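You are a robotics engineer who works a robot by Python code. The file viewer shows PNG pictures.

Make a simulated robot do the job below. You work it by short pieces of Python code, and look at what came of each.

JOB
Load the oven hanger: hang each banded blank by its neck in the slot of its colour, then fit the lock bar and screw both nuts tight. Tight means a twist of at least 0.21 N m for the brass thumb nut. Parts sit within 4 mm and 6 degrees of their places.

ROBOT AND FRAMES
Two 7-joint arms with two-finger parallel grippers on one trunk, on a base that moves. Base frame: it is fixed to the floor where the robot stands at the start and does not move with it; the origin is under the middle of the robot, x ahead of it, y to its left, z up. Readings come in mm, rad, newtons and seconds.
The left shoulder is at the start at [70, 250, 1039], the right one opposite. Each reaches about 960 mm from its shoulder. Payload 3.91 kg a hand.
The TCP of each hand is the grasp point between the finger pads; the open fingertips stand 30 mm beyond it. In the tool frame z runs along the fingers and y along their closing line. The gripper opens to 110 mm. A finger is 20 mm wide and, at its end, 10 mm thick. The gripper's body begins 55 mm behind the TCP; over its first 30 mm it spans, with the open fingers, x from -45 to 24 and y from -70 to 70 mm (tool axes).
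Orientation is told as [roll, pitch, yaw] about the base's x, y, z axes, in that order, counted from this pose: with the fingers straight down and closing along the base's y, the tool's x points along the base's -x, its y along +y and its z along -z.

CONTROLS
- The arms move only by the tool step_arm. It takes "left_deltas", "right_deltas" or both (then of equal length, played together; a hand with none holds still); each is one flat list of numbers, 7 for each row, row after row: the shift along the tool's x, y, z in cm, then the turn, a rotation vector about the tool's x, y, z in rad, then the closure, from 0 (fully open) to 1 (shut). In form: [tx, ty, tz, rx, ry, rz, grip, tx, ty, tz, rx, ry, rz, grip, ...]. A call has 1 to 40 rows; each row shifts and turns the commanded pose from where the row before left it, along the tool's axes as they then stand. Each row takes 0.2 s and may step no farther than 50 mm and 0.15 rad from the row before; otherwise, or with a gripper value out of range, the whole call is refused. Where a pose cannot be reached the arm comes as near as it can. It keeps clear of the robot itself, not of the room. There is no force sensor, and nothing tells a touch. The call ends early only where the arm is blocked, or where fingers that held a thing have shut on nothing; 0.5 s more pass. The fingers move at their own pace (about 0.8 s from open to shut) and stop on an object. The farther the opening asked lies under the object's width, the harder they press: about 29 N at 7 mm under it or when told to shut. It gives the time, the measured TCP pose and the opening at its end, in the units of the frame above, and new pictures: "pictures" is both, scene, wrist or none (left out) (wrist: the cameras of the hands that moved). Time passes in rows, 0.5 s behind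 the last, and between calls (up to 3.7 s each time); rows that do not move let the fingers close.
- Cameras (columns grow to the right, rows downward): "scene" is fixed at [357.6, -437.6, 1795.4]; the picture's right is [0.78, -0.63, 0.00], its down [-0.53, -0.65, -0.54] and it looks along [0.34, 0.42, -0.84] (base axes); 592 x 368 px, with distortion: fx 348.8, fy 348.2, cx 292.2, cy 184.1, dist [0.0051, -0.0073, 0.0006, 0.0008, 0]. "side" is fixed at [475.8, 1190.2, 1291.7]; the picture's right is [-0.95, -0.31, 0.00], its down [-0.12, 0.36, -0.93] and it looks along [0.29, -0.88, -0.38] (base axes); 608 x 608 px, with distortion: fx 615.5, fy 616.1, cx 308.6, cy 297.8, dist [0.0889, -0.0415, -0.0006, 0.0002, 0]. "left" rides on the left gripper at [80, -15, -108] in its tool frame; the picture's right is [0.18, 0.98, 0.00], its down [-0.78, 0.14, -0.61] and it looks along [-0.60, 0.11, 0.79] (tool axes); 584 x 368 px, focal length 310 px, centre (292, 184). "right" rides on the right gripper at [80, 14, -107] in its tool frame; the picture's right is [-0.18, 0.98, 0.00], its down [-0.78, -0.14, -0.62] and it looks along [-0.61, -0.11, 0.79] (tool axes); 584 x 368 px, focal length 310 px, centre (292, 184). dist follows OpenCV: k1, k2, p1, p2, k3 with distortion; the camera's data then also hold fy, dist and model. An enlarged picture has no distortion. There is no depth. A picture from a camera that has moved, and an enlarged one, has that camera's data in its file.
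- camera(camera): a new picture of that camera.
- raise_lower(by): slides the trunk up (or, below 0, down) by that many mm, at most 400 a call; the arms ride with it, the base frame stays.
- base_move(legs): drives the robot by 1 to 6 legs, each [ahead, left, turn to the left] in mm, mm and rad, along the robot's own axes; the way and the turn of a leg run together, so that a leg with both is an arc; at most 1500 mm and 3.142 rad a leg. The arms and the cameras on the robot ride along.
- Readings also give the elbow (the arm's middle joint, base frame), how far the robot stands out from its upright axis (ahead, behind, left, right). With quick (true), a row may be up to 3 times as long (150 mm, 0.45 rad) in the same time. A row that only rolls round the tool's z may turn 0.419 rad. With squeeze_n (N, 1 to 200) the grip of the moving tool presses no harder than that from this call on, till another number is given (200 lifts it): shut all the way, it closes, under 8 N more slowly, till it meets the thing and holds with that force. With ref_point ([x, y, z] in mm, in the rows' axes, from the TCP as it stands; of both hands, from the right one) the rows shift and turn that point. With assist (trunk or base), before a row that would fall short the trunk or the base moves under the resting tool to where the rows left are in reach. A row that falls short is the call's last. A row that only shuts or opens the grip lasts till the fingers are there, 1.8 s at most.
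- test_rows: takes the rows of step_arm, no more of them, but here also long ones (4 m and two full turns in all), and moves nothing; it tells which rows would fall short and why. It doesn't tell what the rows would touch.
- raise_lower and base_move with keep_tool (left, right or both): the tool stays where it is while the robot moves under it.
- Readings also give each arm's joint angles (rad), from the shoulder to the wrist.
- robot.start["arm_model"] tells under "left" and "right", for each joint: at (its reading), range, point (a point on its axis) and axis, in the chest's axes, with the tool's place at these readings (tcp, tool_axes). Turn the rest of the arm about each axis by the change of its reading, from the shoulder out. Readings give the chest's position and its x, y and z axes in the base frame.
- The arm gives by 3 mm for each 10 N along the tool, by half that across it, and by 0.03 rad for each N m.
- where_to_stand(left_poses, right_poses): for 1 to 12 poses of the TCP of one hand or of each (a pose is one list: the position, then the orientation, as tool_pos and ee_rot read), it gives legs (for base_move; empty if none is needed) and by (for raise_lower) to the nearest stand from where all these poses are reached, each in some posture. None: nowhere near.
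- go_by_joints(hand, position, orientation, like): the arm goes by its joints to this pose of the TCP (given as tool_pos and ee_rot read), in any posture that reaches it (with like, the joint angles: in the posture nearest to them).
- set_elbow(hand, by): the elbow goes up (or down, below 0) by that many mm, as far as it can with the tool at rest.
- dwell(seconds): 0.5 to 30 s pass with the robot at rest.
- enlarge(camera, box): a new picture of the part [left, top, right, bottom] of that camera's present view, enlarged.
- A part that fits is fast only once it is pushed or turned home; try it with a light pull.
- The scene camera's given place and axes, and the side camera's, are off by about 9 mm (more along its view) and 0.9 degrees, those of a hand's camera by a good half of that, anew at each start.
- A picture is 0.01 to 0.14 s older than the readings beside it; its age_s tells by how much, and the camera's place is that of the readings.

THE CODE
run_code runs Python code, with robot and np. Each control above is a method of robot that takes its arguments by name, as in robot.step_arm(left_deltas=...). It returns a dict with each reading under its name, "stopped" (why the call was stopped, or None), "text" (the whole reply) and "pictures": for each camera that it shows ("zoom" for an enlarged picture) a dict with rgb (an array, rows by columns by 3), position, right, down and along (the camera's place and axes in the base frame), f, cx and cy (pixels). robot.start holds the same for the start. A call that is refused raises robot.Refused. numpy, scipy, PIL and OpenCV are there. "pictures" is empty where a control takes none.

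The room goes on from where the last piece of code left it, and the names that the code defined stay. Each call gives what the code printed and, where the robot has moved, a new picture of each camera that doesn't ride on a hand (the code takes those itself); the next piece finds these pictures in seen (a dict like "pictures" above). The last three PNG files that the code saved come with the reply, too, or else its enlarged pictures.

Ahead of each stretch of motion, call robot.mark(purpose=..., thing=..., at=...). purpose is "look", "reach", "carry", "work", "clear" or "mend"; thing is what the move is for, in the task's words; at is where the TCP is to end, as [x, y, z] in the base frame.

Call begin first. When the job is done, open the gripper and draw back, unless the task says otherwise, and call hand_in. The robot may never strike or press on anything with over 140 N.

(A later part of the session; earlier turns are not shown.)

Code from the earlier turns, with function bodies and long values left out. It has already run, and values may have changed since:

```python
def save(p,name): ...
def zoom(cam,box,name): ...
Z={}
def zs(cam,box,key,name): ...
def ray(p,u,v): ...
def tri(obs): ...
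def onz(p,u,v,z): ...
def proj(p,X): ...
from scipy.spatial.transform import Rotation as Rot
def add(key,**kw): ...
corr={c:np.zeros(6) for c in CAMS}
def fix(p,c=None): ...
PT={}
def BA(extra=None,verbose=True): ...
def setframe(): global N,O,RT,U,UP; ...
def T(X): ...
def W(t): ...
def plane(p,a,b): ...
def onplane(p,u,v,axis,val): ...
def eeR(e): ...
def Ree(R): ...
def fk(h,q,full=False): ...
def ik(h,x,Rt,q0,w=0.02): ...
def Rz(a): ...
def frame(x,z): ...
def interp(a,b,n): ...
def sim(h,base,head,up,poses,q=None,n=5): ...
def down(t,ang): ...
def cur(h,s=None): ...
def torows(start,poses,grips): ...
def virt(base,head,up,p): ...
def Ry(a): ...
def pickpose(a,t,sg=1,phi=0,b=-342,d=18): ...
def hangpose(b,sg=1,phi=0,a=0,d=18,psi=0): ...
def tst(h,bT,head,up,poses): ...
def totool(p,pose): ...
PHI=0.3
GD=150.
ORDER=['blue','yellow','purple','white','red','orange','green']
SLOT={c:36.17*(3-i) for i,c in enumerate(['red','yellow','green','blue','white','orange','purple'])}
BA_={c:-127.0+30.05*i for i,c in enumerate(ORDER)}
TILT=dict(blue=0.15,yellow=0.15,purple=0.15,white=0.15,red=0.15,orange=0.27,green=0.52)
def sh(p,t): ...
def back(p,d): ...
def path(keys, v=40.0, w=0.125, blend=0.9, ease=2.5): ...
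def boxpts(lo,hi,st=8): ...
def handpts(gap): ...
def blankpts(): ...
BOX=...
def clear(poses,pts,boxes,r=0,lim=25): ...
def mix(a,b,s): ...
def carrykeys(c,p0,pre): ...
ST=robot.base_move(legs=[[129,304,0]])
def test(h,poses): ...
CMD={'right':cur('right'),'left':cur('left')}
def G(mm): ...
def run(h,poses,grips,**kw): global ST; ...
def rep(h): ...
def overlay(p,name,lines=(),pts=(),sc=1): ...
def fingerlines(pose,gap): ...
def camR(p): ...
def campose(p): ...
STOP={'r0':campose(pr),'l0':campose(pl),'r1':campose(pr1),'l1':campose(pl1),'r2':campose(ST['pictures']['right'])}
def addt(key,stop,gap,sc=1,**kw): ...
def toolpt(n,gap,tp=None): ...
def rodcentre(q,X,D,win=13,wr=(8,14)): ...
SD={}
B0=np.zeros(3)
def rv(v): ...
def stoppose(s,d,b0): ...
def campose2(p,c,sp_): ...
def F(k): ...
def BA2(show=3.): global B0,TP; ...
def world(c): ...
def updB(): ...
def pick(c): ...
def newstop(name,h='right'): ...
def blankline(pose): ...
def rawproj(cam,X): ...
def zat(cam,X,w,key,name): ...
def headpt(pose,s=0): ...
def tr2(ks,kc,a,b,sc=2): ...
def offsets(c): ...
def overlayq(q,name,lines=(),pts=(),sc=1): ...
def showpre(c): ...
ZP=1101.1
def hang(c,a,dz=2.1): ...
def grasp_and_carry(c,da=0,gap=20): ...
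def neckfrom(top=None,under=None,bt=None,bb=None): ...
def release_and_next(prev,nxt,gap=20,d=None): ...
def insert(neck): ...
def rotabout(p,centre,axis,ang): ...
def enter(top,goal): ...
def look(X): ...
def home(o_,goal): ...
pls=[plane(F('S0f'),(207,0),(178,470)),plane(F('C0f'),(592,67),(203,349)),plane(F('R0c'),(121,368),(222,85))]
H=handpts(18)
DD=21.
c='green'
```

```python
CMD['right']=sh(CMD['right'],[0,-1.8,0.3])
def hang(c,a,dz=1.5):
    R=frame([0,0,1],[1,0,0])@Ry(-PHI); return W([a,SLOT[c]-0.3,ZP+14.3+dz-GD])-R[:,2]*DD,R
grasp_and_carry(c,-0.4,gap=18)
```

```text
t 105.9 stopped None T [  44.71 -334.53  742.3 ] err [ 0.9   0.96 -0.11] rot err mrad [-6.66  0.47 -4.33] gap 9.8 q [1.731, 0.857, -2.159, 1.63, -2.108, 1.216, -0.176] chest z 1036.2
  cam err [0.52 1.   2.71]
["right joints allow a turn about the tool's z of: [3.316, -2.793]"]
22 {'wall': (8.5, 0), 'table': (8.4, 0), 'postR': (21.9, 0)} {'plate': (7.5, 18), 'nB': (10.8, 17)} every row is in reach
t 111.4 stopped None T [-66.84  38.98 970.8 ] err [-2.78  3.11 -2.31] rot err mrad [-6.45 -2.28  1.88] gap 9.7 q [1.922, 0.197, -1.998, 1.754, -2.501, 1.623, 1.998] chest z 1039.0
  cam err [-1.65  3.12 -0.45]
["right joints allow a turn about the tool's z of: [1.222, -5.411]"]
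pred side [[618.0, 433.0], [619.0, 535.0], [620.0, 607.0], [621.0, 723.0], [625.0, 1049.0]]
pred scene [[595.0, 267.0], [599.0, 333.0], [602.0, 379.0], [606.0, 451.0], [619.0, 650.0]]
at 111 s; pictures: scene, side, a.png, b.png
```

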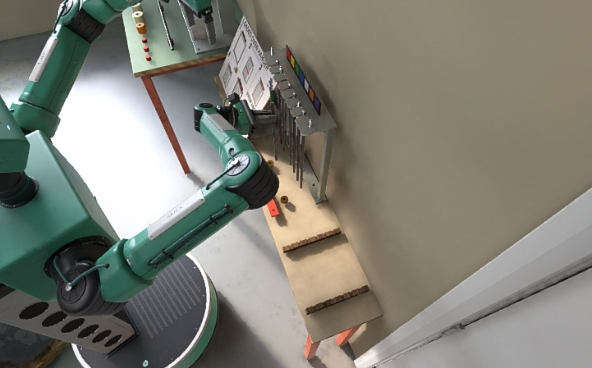

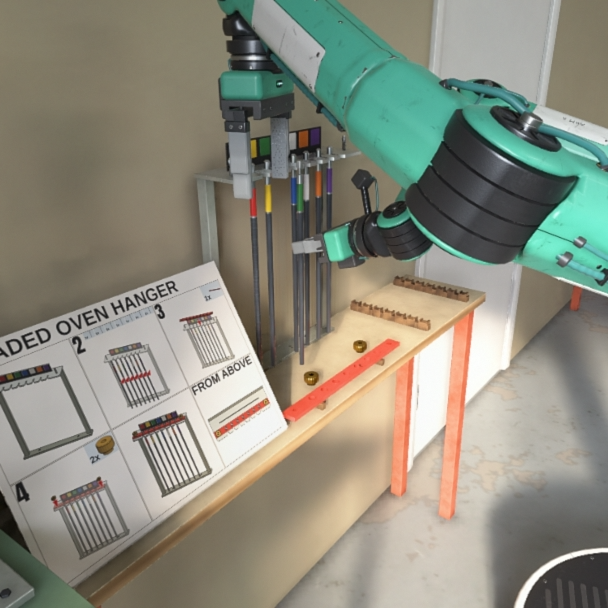

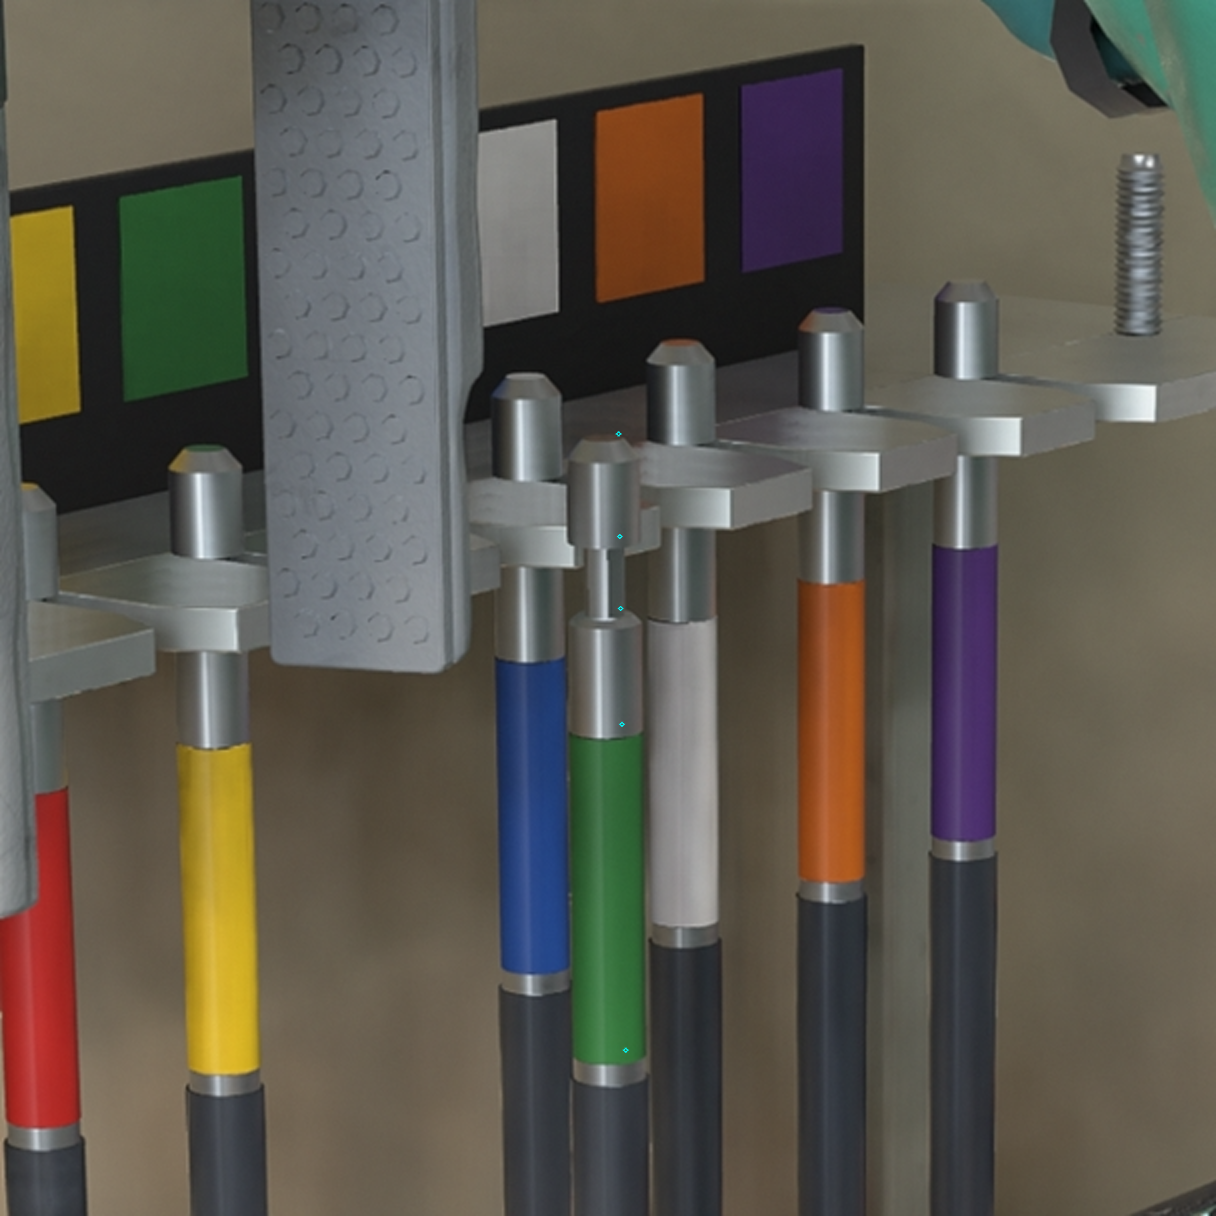

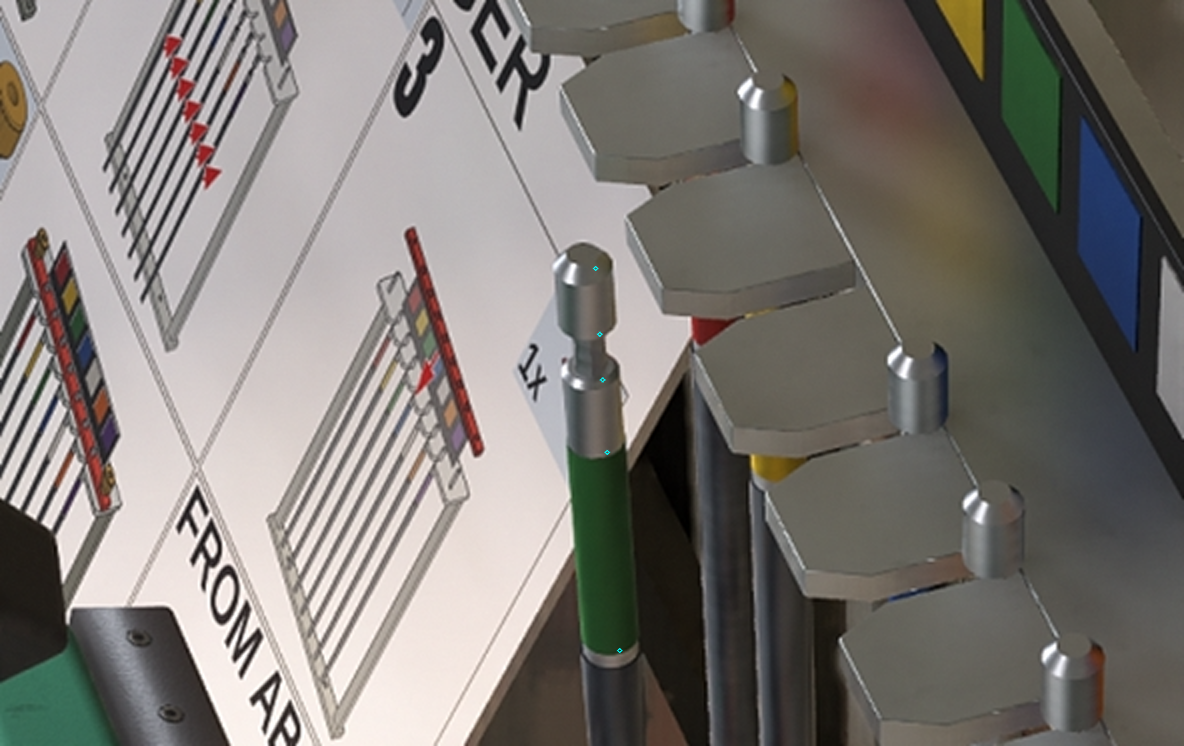

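```python
y_=tr2('Sx','Cx',(205,449),(767,80))[0];b_=tr2('Sx','Cx',(526,376),(917,350))[0];o_=tr2('Sx','Cx',(603,439),(582,253))[0]
print(y_,b_,o_);goal=(y_+b_)/2
enter(o_,goal)
```

```text
[  -0.75   72.12 1115.12] [   0.28    0.29 1115.18] [ -44.78   40.12 1116.41]
t 112.5 stopped None T [-46.75  34.35 972.3 ] err [-2.47  2.39 -1.35] rot err mrad [-6.45 -2.28  3.88] gap 9.7 q [1.916, 0.218, -2.005, 1.724, -2.515, 1.583, 1.976] chest z 1039.0
  cam err [-2.38  2.04  0.01]
["right joints allow a turn about the tool's z of: [1.396, -5.236]"]
[311.61 306.7 ] [303.54 193.76]
at 113 s; pictures: scene, side, a.png, b.png
```

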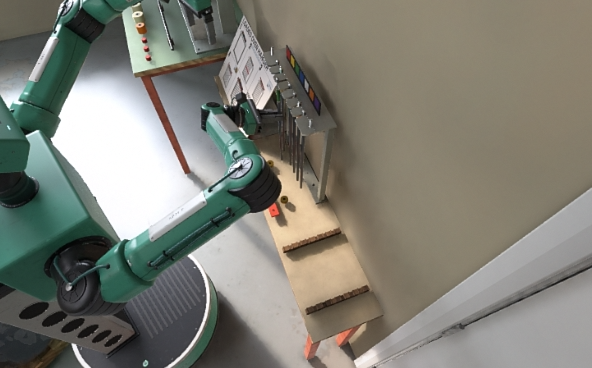

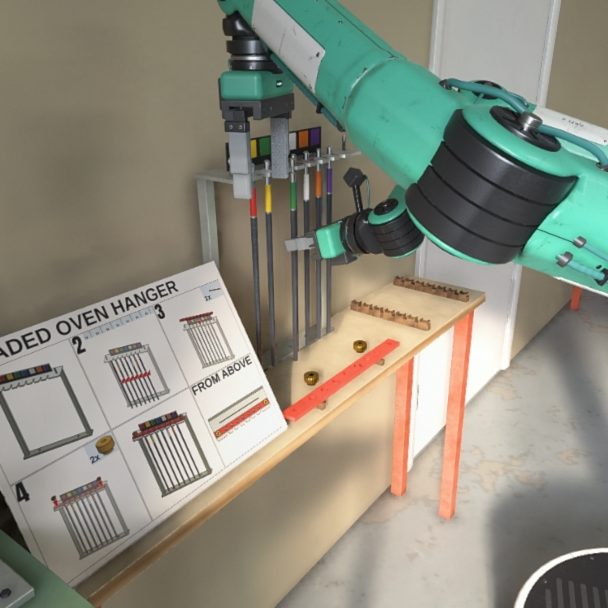

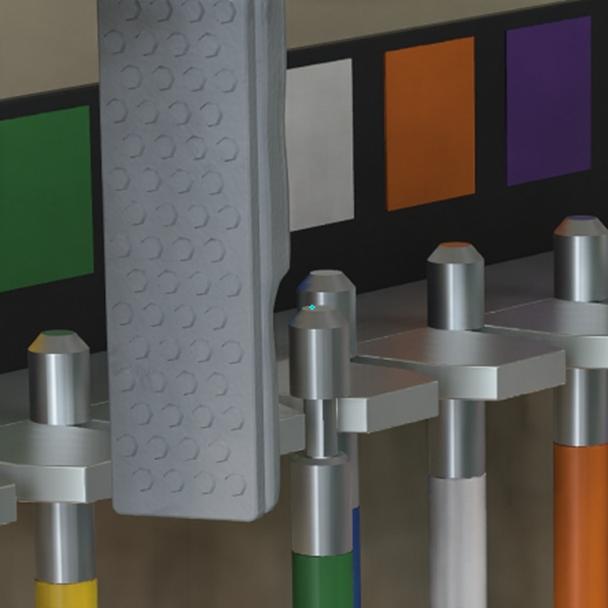

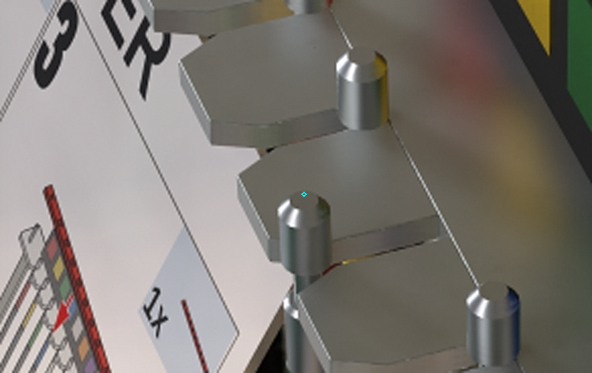

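```python
o_=tr2('Sx','Cx',(318,309),(304,200),1);print(o_);o_=o_[0]
home(o_,goal)
```

```text
(array([ -25.33,   34.99, 1116.44]), [0.0, 0.0])
[26.43  0.73  0.37]
t 114.0 stopped None T [-20.33  36.23 972.  ] err [-2.48  3.53 -0.21] rot err mrad [-5.22 -5.26  2.7 ] gap 9.7 q [1.901, 0.223, -2.011, 1.658, -2.534, 1.525, 1.943] chest z 1039.0
  cam err [-3.9   1.72  0.14]
["right joints allow a turn about the tool's z of: [1.396, -5.236]"]
[308.43 313.05] [306.61 193.38]
at 114 s; pictures: scene, side, a.png, b.png
```

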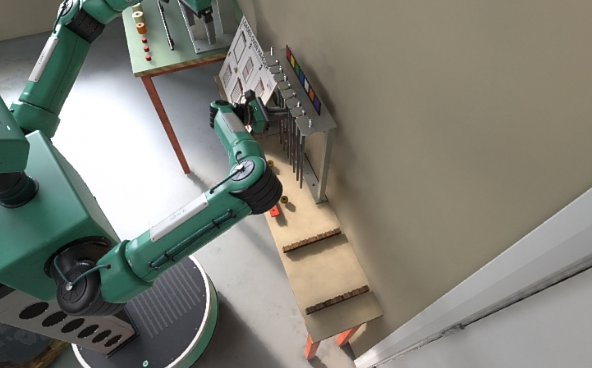

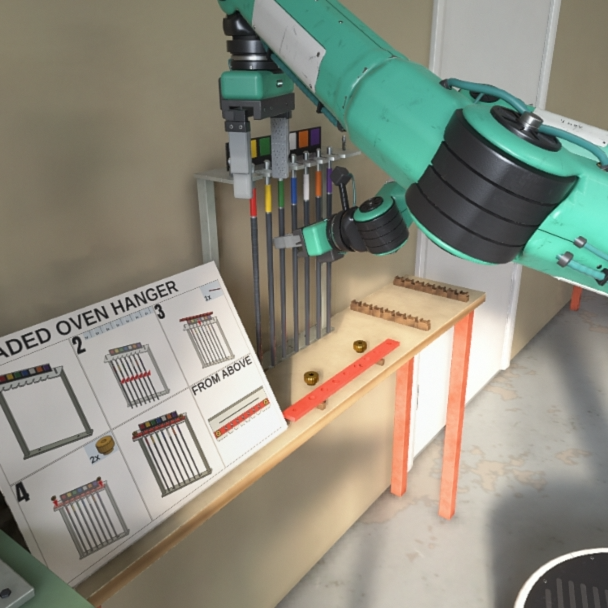

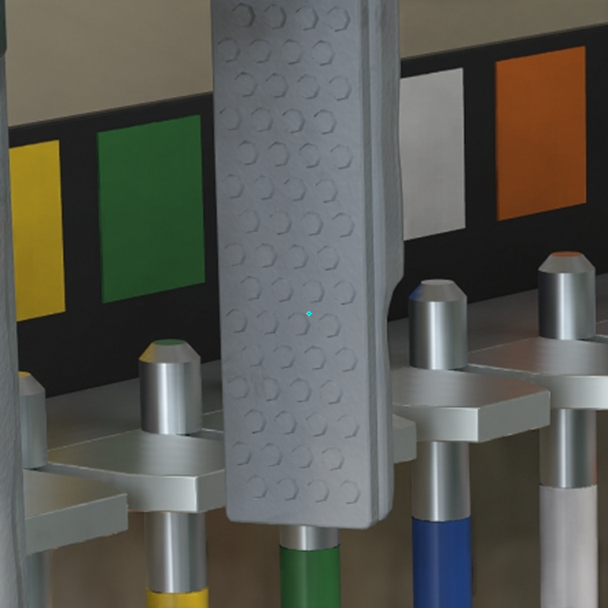

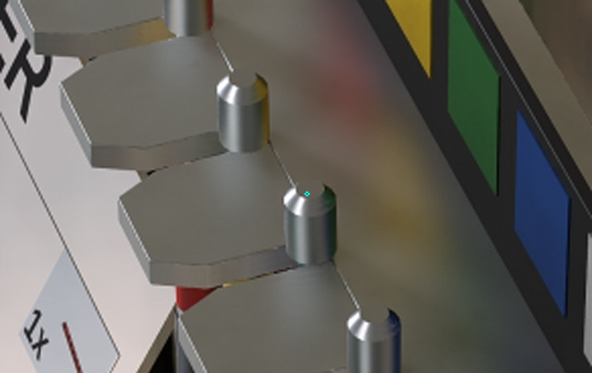

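```python
CMD['right']=sh(CMD['right'],[-1.5,2.5,0])
ALL=dict(BOX)
for d in ORDER: ALL[d]=([-5.5,SLOT[d]-5.5,ZP-370],[5.5,SLOT[d]+5.5,ZP+14])
bc=(T(PT['e0'])+T(PT['e1']))/2;bd=T(PT['e1'])-T(PT['e0']);print(bc,bd,np.mean([T(PT['h%d'%i]) for i in range(1,8)],0))
pb=down([bc[0],bc[1],742],np.arctan2(bd[1],bd[0]))
s=sh(CMD['right'],[0,0,-1.3]);k1=sh(s,[-45,0,0])
P=path([s,(*k1,25.),(W([-115,10,850]),mix(s,pb,.75)),back(pb,70),(*back(pb,25),25.)])
print(len(P),clear(P[:4],handpts(20),ALL),clear(P[4:],handpts(40),ALL))
tx=test('right',P+[pb]);print(tx);assert tx.startswith('every')
robot.mark(purpose='clear',thing='green banded blank',at=k1[0].tolist())
run('right',[s,s],[1.,G(20)])
robot.mark(purpose='reach',thing='lock bar',at=pb[0].tolist())
run('right',P,[G(20)]*5+[G(40)]*(len(P)-5))
def handq(p=None,pose=None,h='right'):
    p=p or ST['pictures'][h];q=dict(p);o,R=campose2(p,corr[h],pose or CMD[h]);q['position']=o;q['right'],q['down'],q['along']=R.T;return q
def circ(C,r,n=24): return [C+r*np.array([np.cos(t),np.sin(t),0]) for t in np.linspace(0,2*np.pi,n+1)]
newstop('r8')
overlayq(handq(),'a.png',[circ(PT['h%d'%i],7) for i in range(1,8)]+[circ(PT['nB'],4.75)]+fingerlines(pb,40),[],2)
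zat('side',pb[0]+UP*30,110,'S8','b.png');overlay(Z['S8'],'b.png',fingerlines(CMD['right'],41.5),[CMD['right'][0]+CMD['right'][1]@toolpt(n,18) for n in('s1p','s1m','s2m','s2p')],2)
zat('scene',W([0,0,ZP+10]),130,'Cy','c.png');overlay(Z['Cy'],'c.png',[],[W([0,SLOT[d],ZP+14]) for d in ORDER],2)
```

```text
[-120.17    0.41  720.39] [ -0.07 311.12  -0.09] [-120.36    0.43  720.38]
22 {'blue': (9.7, 1), 'yellow': (11.6, 0), 'green': (3.5, 0)} {'bar': (17.3, 17)}
every row is in reach
t 114.7 stopped None T [-19.25  35.86 970.  ] err [ 0.1   0.66 -0.91] rot err mrad [-6.68 -5.28  1.92] gap 19.8 q [1.897, 0.223, -2.012, 1.653, -2.538, 1.522, 1.943] chest z 1039.0
  cam err [ 0.19 -0.63 -0.26]
["right joints allow a turn about the tool's z of: [1.396, -5.236]"]
t 119.6 stopped None T [-117.66   -1.18  765.2 ] err [ 2.51 -1.6  -1.8 ] rot err mrad [-7.   -1.   -0.94] gap 39.9 q [1.74, 0.302, -2.03, 1.492, -1.37, 1.189, -0.122] chest z 1039.0
  cam err [ 2.62 -0.96 -0.4 ]
["right joints allow a turn about the tool's z of: [3.316, -2.793]"]
at 120 s; pictures: scene, side, a.png, b.png, c.png
```

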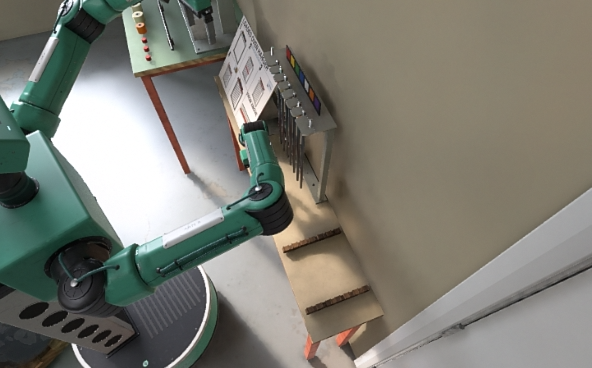

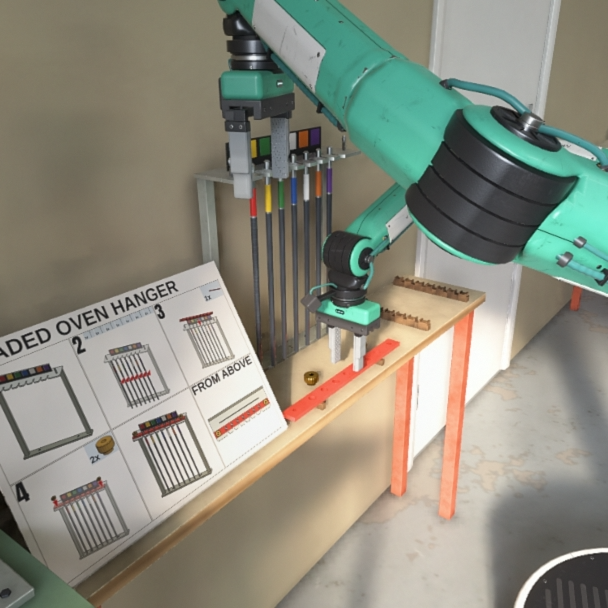

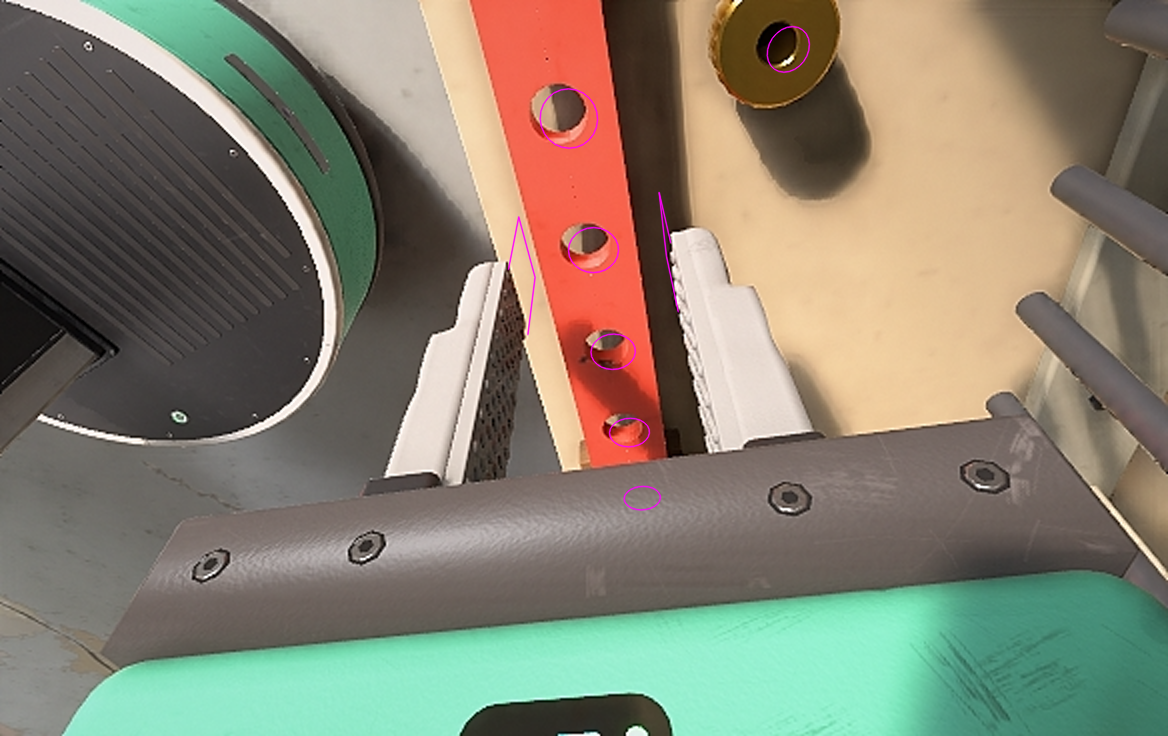

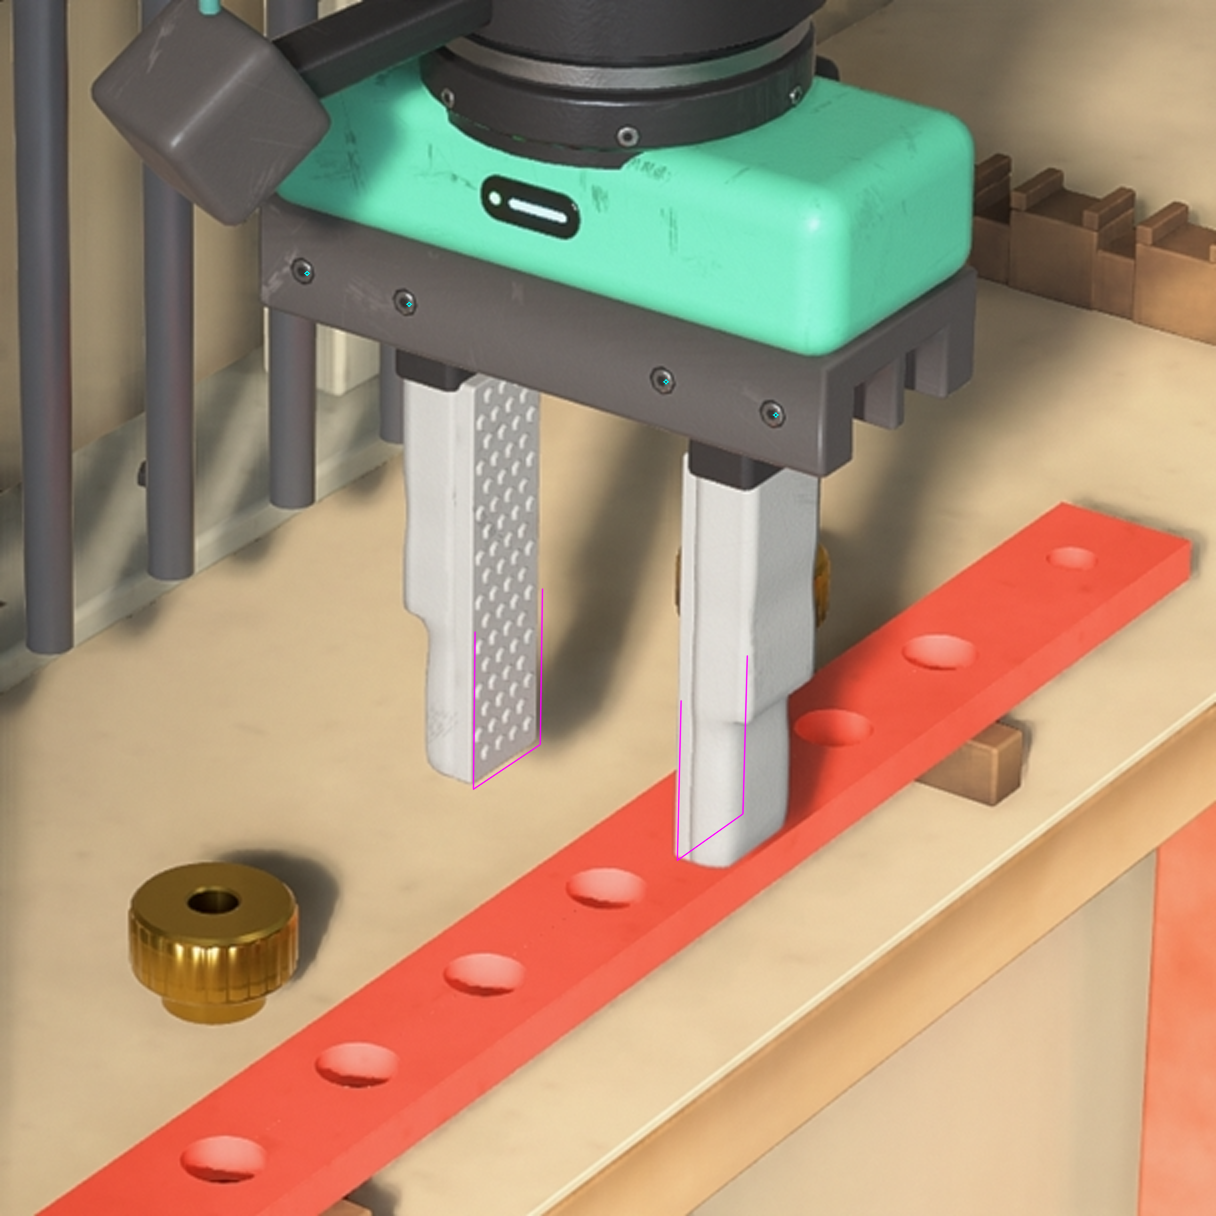

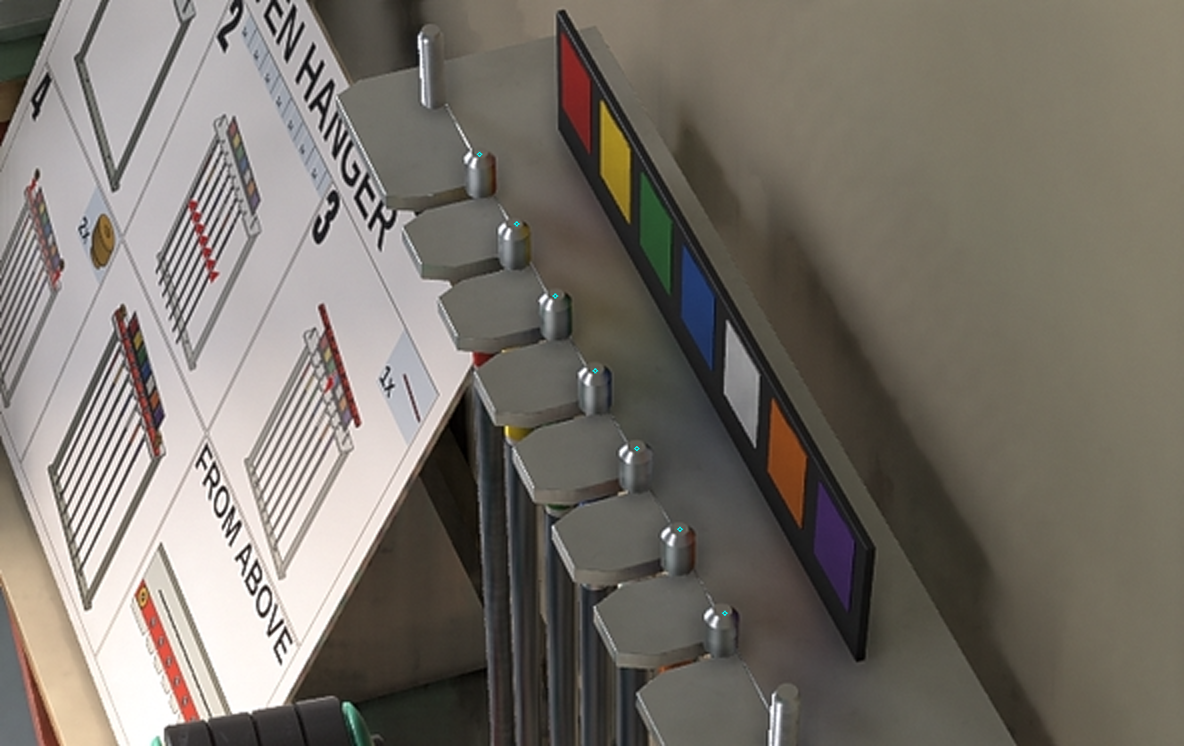

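```python
def add2(key,sc=2,**kw): add(key,**{n:(u/sc,v/sc) for n,(u,v) in kw.items()})
a_,b_,c_=CMD['right'],cur('right'),campose(ST['pictures']['right'])
STOP['r8']=((a_[0]+b_[0]+c_[0])/3,STOP['r8'][1])
add2('R8',h5=(558,113),h4=(585,246),h3=(606,348),h2=(623,428),nB=(778,45))
addt('S8','r8',40,2,s2p=(302,270),s1p=(404,302),s1m=(662,380),s2m=(772,413),fpp=(472,784),fmp=(538,741),fpm=(675,857))
addt('R8','r8',40,2,fpm=(505,262),fpp=(671,232))
add2('S8',e0=(1071,558),h1=(940,652),h2=(834,727),h4=(606,888),h5=(484,974),h6=(357,1065),h7=(223,1159),nB=(213,900))
BA2()
for n in ['e0','h4','e1','sLb','sRb','sLt','sRt','nA','nB']: print(n,T(PT[n]))
tp_=stoppose('r8',SD['r8'],B0);print(T(CMD['right'][0]),T(tp_[0]),1000*RT.T@Rot.from_matrix(tp_[1]@CMD['right'][1].T).as_rotvec())
```

```text
scene [ 2.15 -3.07 15.78] [-0.37  0.18  0.13]
side [ 5.14 -1.09  0.56] [-0.04 -0.36  0.32]
left [ 0.42  1.03 -2.28] [0.02 0.17 0.02]
right [-1.65  0.5  -3.09] [-0.72 -0.18  0.08]
TP [ 23.62  25.27  46.05 -64.55   9.72   0.97  29.75] B0 [1.32 0.32 0.32]
r0 [ 0.24  0.1  -2.26] [-0.71  0.05 -0.28]
l0 [0.   0.07 0.16] [0.24 0.26 0.18]
r1 [ 0.32 -0.08  1.08] [-0.48 -0.07 -0.16]
l1 [-0.  0. -0.] [ 0. -0. -0.]
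r2 [-0.46  0.37 -0.24] [-0.62 -1.45 -0.19]
r3 [ 0.14 -0.03  0.51] [-0.08  1.13 -0.45]
r5 [-0.  0. -0.] [ 0. -0. -0.]
r6 [ 0. -0.  0.] [ 0. -0. -0.]
r7 [-0. -0. -0.] [0. 0. 0.]
r8 [-0.31 -0.4  -0.2 ] [ 0.18 -0.32 -0.3 ]
O [842.72 159.82   0.  ] -18.903004235195706 cost 51.665045746933686
e0 [-119.79 -154.93  720.61]
h4 [-120.15    0.57  720.55]
e1 [-119.93  156.01  720.56]
sLb [   0.07  154.98 1101.49]
sRb [  -0.13 -155.41 1101.67]
sLt [  -0.07  155.65 1129.19]
sRt [   0.13 -155.22 1129.25]
nA [ -69.24 -123.8   719.44]
nB [-67.52  42.14 719.46]
[-119.71    0.24  767.  ] [-118.22   -1.28  766.25] [-4.64 -1.44 -0.64]
at 120 s; pictures: none, as the robot has not moved
```

```python
CMD['right']=(tp_[0],rv(N*-.003)@CMD['right'][1])
pb=down([-119.9,0.5,742.2],np.pi/2+0.0004)
P=path([CMD['right'],(*back(pb,16),12.),(*pb,12.)],ease=1.2)
run('right',P+[pb,pb],[G(40)]*(len(P)+1)+[1.])
assert 25<ST['right_finger_gap']<30
Z['R9']=ST['pictures']['right'];pose9=CMD['right']
robot.mark(purpose='carry',thing='lock bar',at=W([0,0,1133]).tolist())
run('right',path([pb,(*sh(pb,[0,0,12]),12.),(*sh(pb,[0,-8,45]),25.),sh(pb,[0,-8,110])],ease=2),1.)
HOLES=[pb[1].T@(PT[n]-pb[0]) for n in ['e0']+['h%d'%i for i in range(1,8)]+['e1']]
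def holes(pose): return [pose[0]+pose[1]@h for h in HOLES]
overlayq(handq(),'a.png',[circ(X,7) for X in holes(CMD['right'])],[],1)
zat('side',holes(CMD['right'])[4],150,'Sx','b.png');overlay(Z['Sx'],'b.png',[],holes(CMD['right']),2)
```

```text
t 121.1 stopped None T [-121.01    0.19  742.9 ] err [-1.11 -0.31  0.7 ] rot err mrad [-1.   -5.    0.32] gap 28.0 q [1.705, 0.295, -2.042, 1.485, -1.4, 1.154, -0.108] chest z 1039.0
  cam err [-0.32 -0.85  1.8 ]
["right joints allow a turn about the tool's z of: [3.316, -2.793]"]
t 123.0 stopped None T [-119.25   -9.25  851.8 ] err [ 0.65 -1.75 -0.4 ] rot err mrad [-1.   -5.    0.32] gap 28.0 q [1.861, 0.347, -1.969, 1.543, -1.288, 1.29, -0.133] chest z 1039.5
  cam err [-0.32 -1.2  -0.3 ]
["right joints allow a turn about the tool's z of: [3.316, -2.793]"]
at 123 s; pictures: scene, side, a.png, b.png
```

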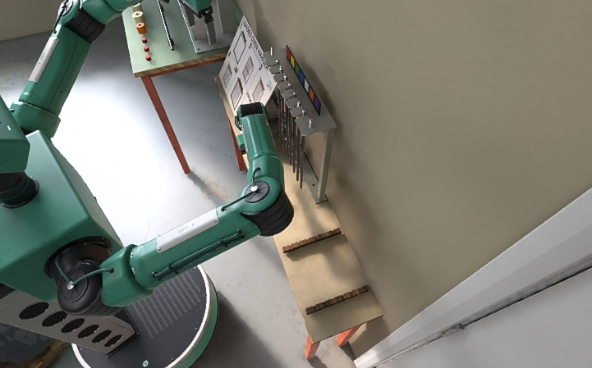

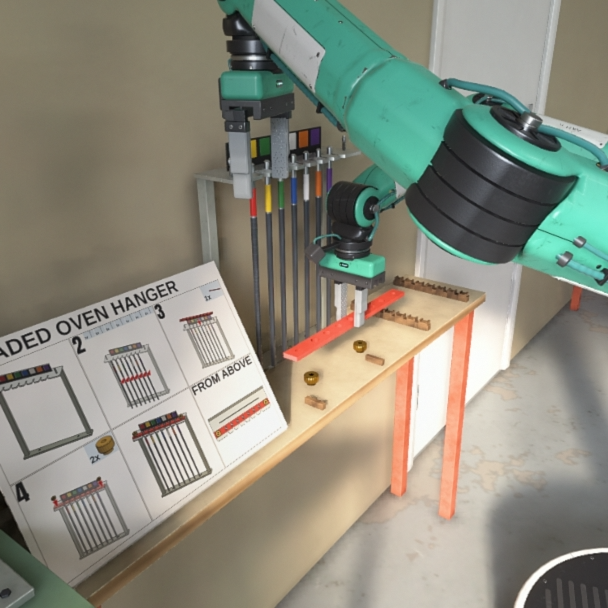

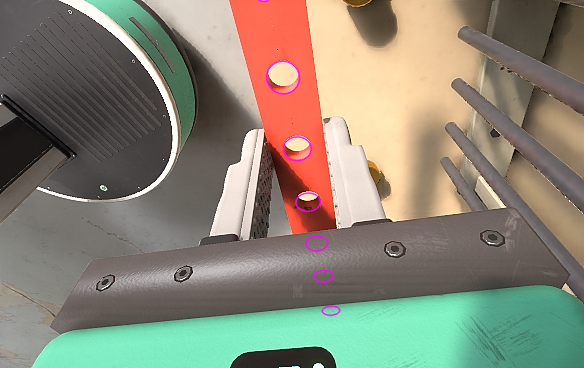

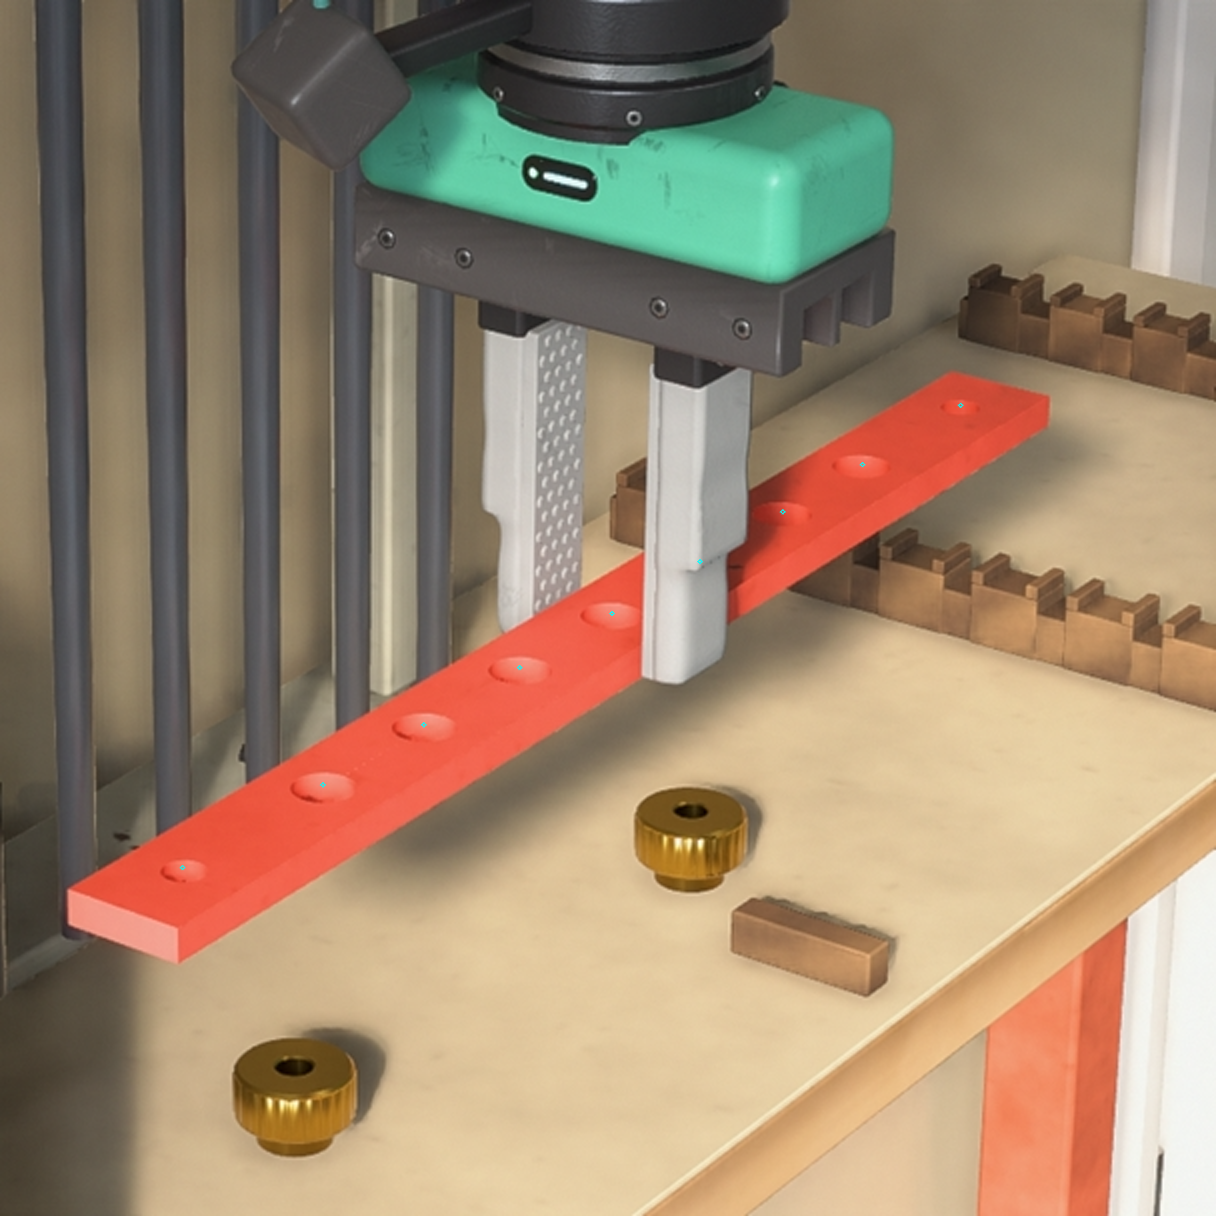

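```python
ST=robot.raise_lower(by=250)
print(ST['text'])
CMD['right']=sh(CMD['right'],[0,0,250]);CMD['left']=cur('left');rep('right')
assert np.linalg.norm(cur('right')[0]-CMD['right'][0])<6 and not ST['stopped']
s=CMD['right'];above=(W([0,0,1169]),s[1])
P=path([s,(W([-95,-5,1180]),s[1]),(W([-15,0,1180]),s[1],30.),(*above,12.)],ease=2)
BARP=boxpts(np.array([-176.,-14,21.7]),np.array([176.,14,31.7]),4)
tx=test('right',P+[sh(above,[0,0,-36])]);print(len(P),tx,clear(P,handpts(28),ALL),clear(P,BARP,ALL));assert tx.startswith('every')
run('right',P,1.)
```

```text
time_s: 126.5
left_tool_pos: [765.1, 490.2, 1408.4]
left_ee_rot: [0.001, 0.0, 0.007]
left_finger_gap: 110.1
left_joint angles: [2.005, 0.538, -1.464, 1.164, -1.339, 2.012, -2.442]
left_elbow: [491.0, 689.2, 1437.5]
right_tool_pos: [727.1, 191.1, 1100.8]
right_ee_rot: [0.005, -0.001, -1.9]
right_finger_gap: 28.0
right_joint angles: [1.864, 0.346, -1.976, 1.543, -1.285, 1.285, -0.134]
right_elbow: [543.1, -119.0, 1392.7]
trunk travel left (down, up): [-724.0, 216.0]
robot x, y, heading: [101.8, 248.2, 0.001]
stands out: [722.0, 290.0, 515.0, 449.0]
chest position: [108.7, 248.4, 1287.8]
chest axes: [[1.0, 0.0056, -0.005], [-0.0056, 1.0, -0.0006], [0.005, 0.0006, 1.0]]
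t 126.5 stopped None T [-119.52   -7.86 1100.8 ] err [ 0.38 -0.36 -1.4 ] rot err mrad [-1.   -5.    0.32] gap 28.0 q [1.864, 0.346, -1.976, 1.543, -1.285, 1.285, -0.134] chest z 1287.8
9 every row is in reach {'board': (9.0, 8), 'wall': (24.0, 8)} {'sR': (7.6, 8), 'sL': (7.6, 8), 'board': (18.9, 8), 'blue': (22.2, 8), 'yellow': (22.2, 8), 'purple': (22.2, 8), 'white': (22.2, 8), 'red': (22.2, 8), 'orange': (22.2, 8), 'green': (22.2, 8)}
t 128.8 stopped None T [   1.69    0.24 1167.4 ] err [ 1.69  0.24 -1.6 ] rot err mrad [-1.   -5.    0.32] gap 28.0 q [1.852, 0.239, -1.923, 1.052, -1.199, 1.464, -0.49] chest z 1288.2
  cam err [ 0.91  1.18 -0.5 ]
["right joints allow a turn about the tool's z of: [3.665, -2.443]"]
at 129 s; pictures: scene, side
```

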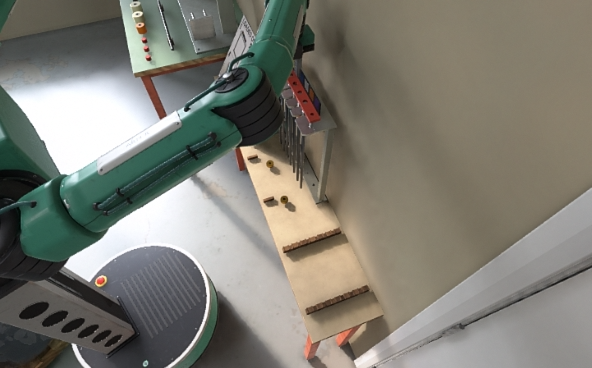

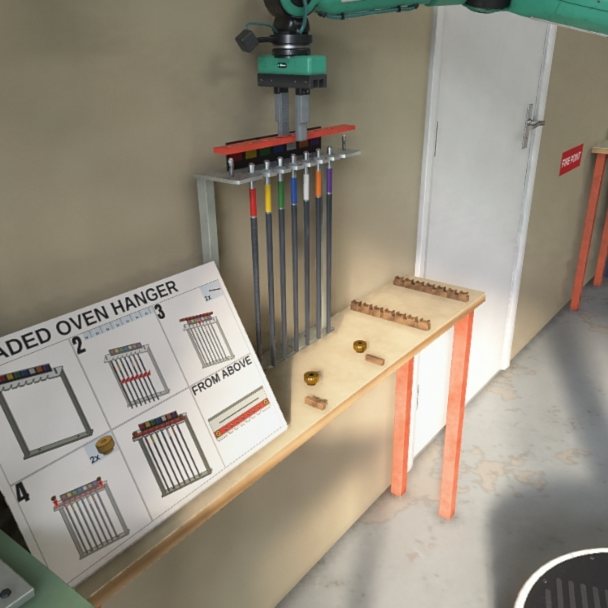

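```python
def barlines(zt):
    L=[]
    for z in (zt,zt-10): L.append([W([a,b+.2,z]) for a,b in ((-14,-175.5),(14,-175.5),(14,175.5),(-14,175.5),(-14,-175.5))])
    for b in (-155.3,155.6): L.append(circ(W([0,b,zt]),4.75))
    for d in ORDER: L.append(circ(W([0,SLOT[d]*.996+.3,zt]),7))
    return L
stp=[PT[k] for k in('sLt','sRt','sLb','sRb')]
def lookbar(zt,lines=True):
    L=barlines(zt) if lines else []
    zat('side',W([0,150,1130]),50,'SL','a.png');overlay(Z['SL'],'a.png',L,stp,2)
    zat('side',W([0,-150,1130]),42,'SR','b.png');overlay(Z['SR'],'b.png',L,stp,2)
    zat('scene',W([0,-135,1130]),50,'CR','c.png');overlay(Z['CR'],'c.png',L,stp,2)
lookbar(1146,False)
```

```text
at 129 s; pictures: a.png, b.png, c.png
```

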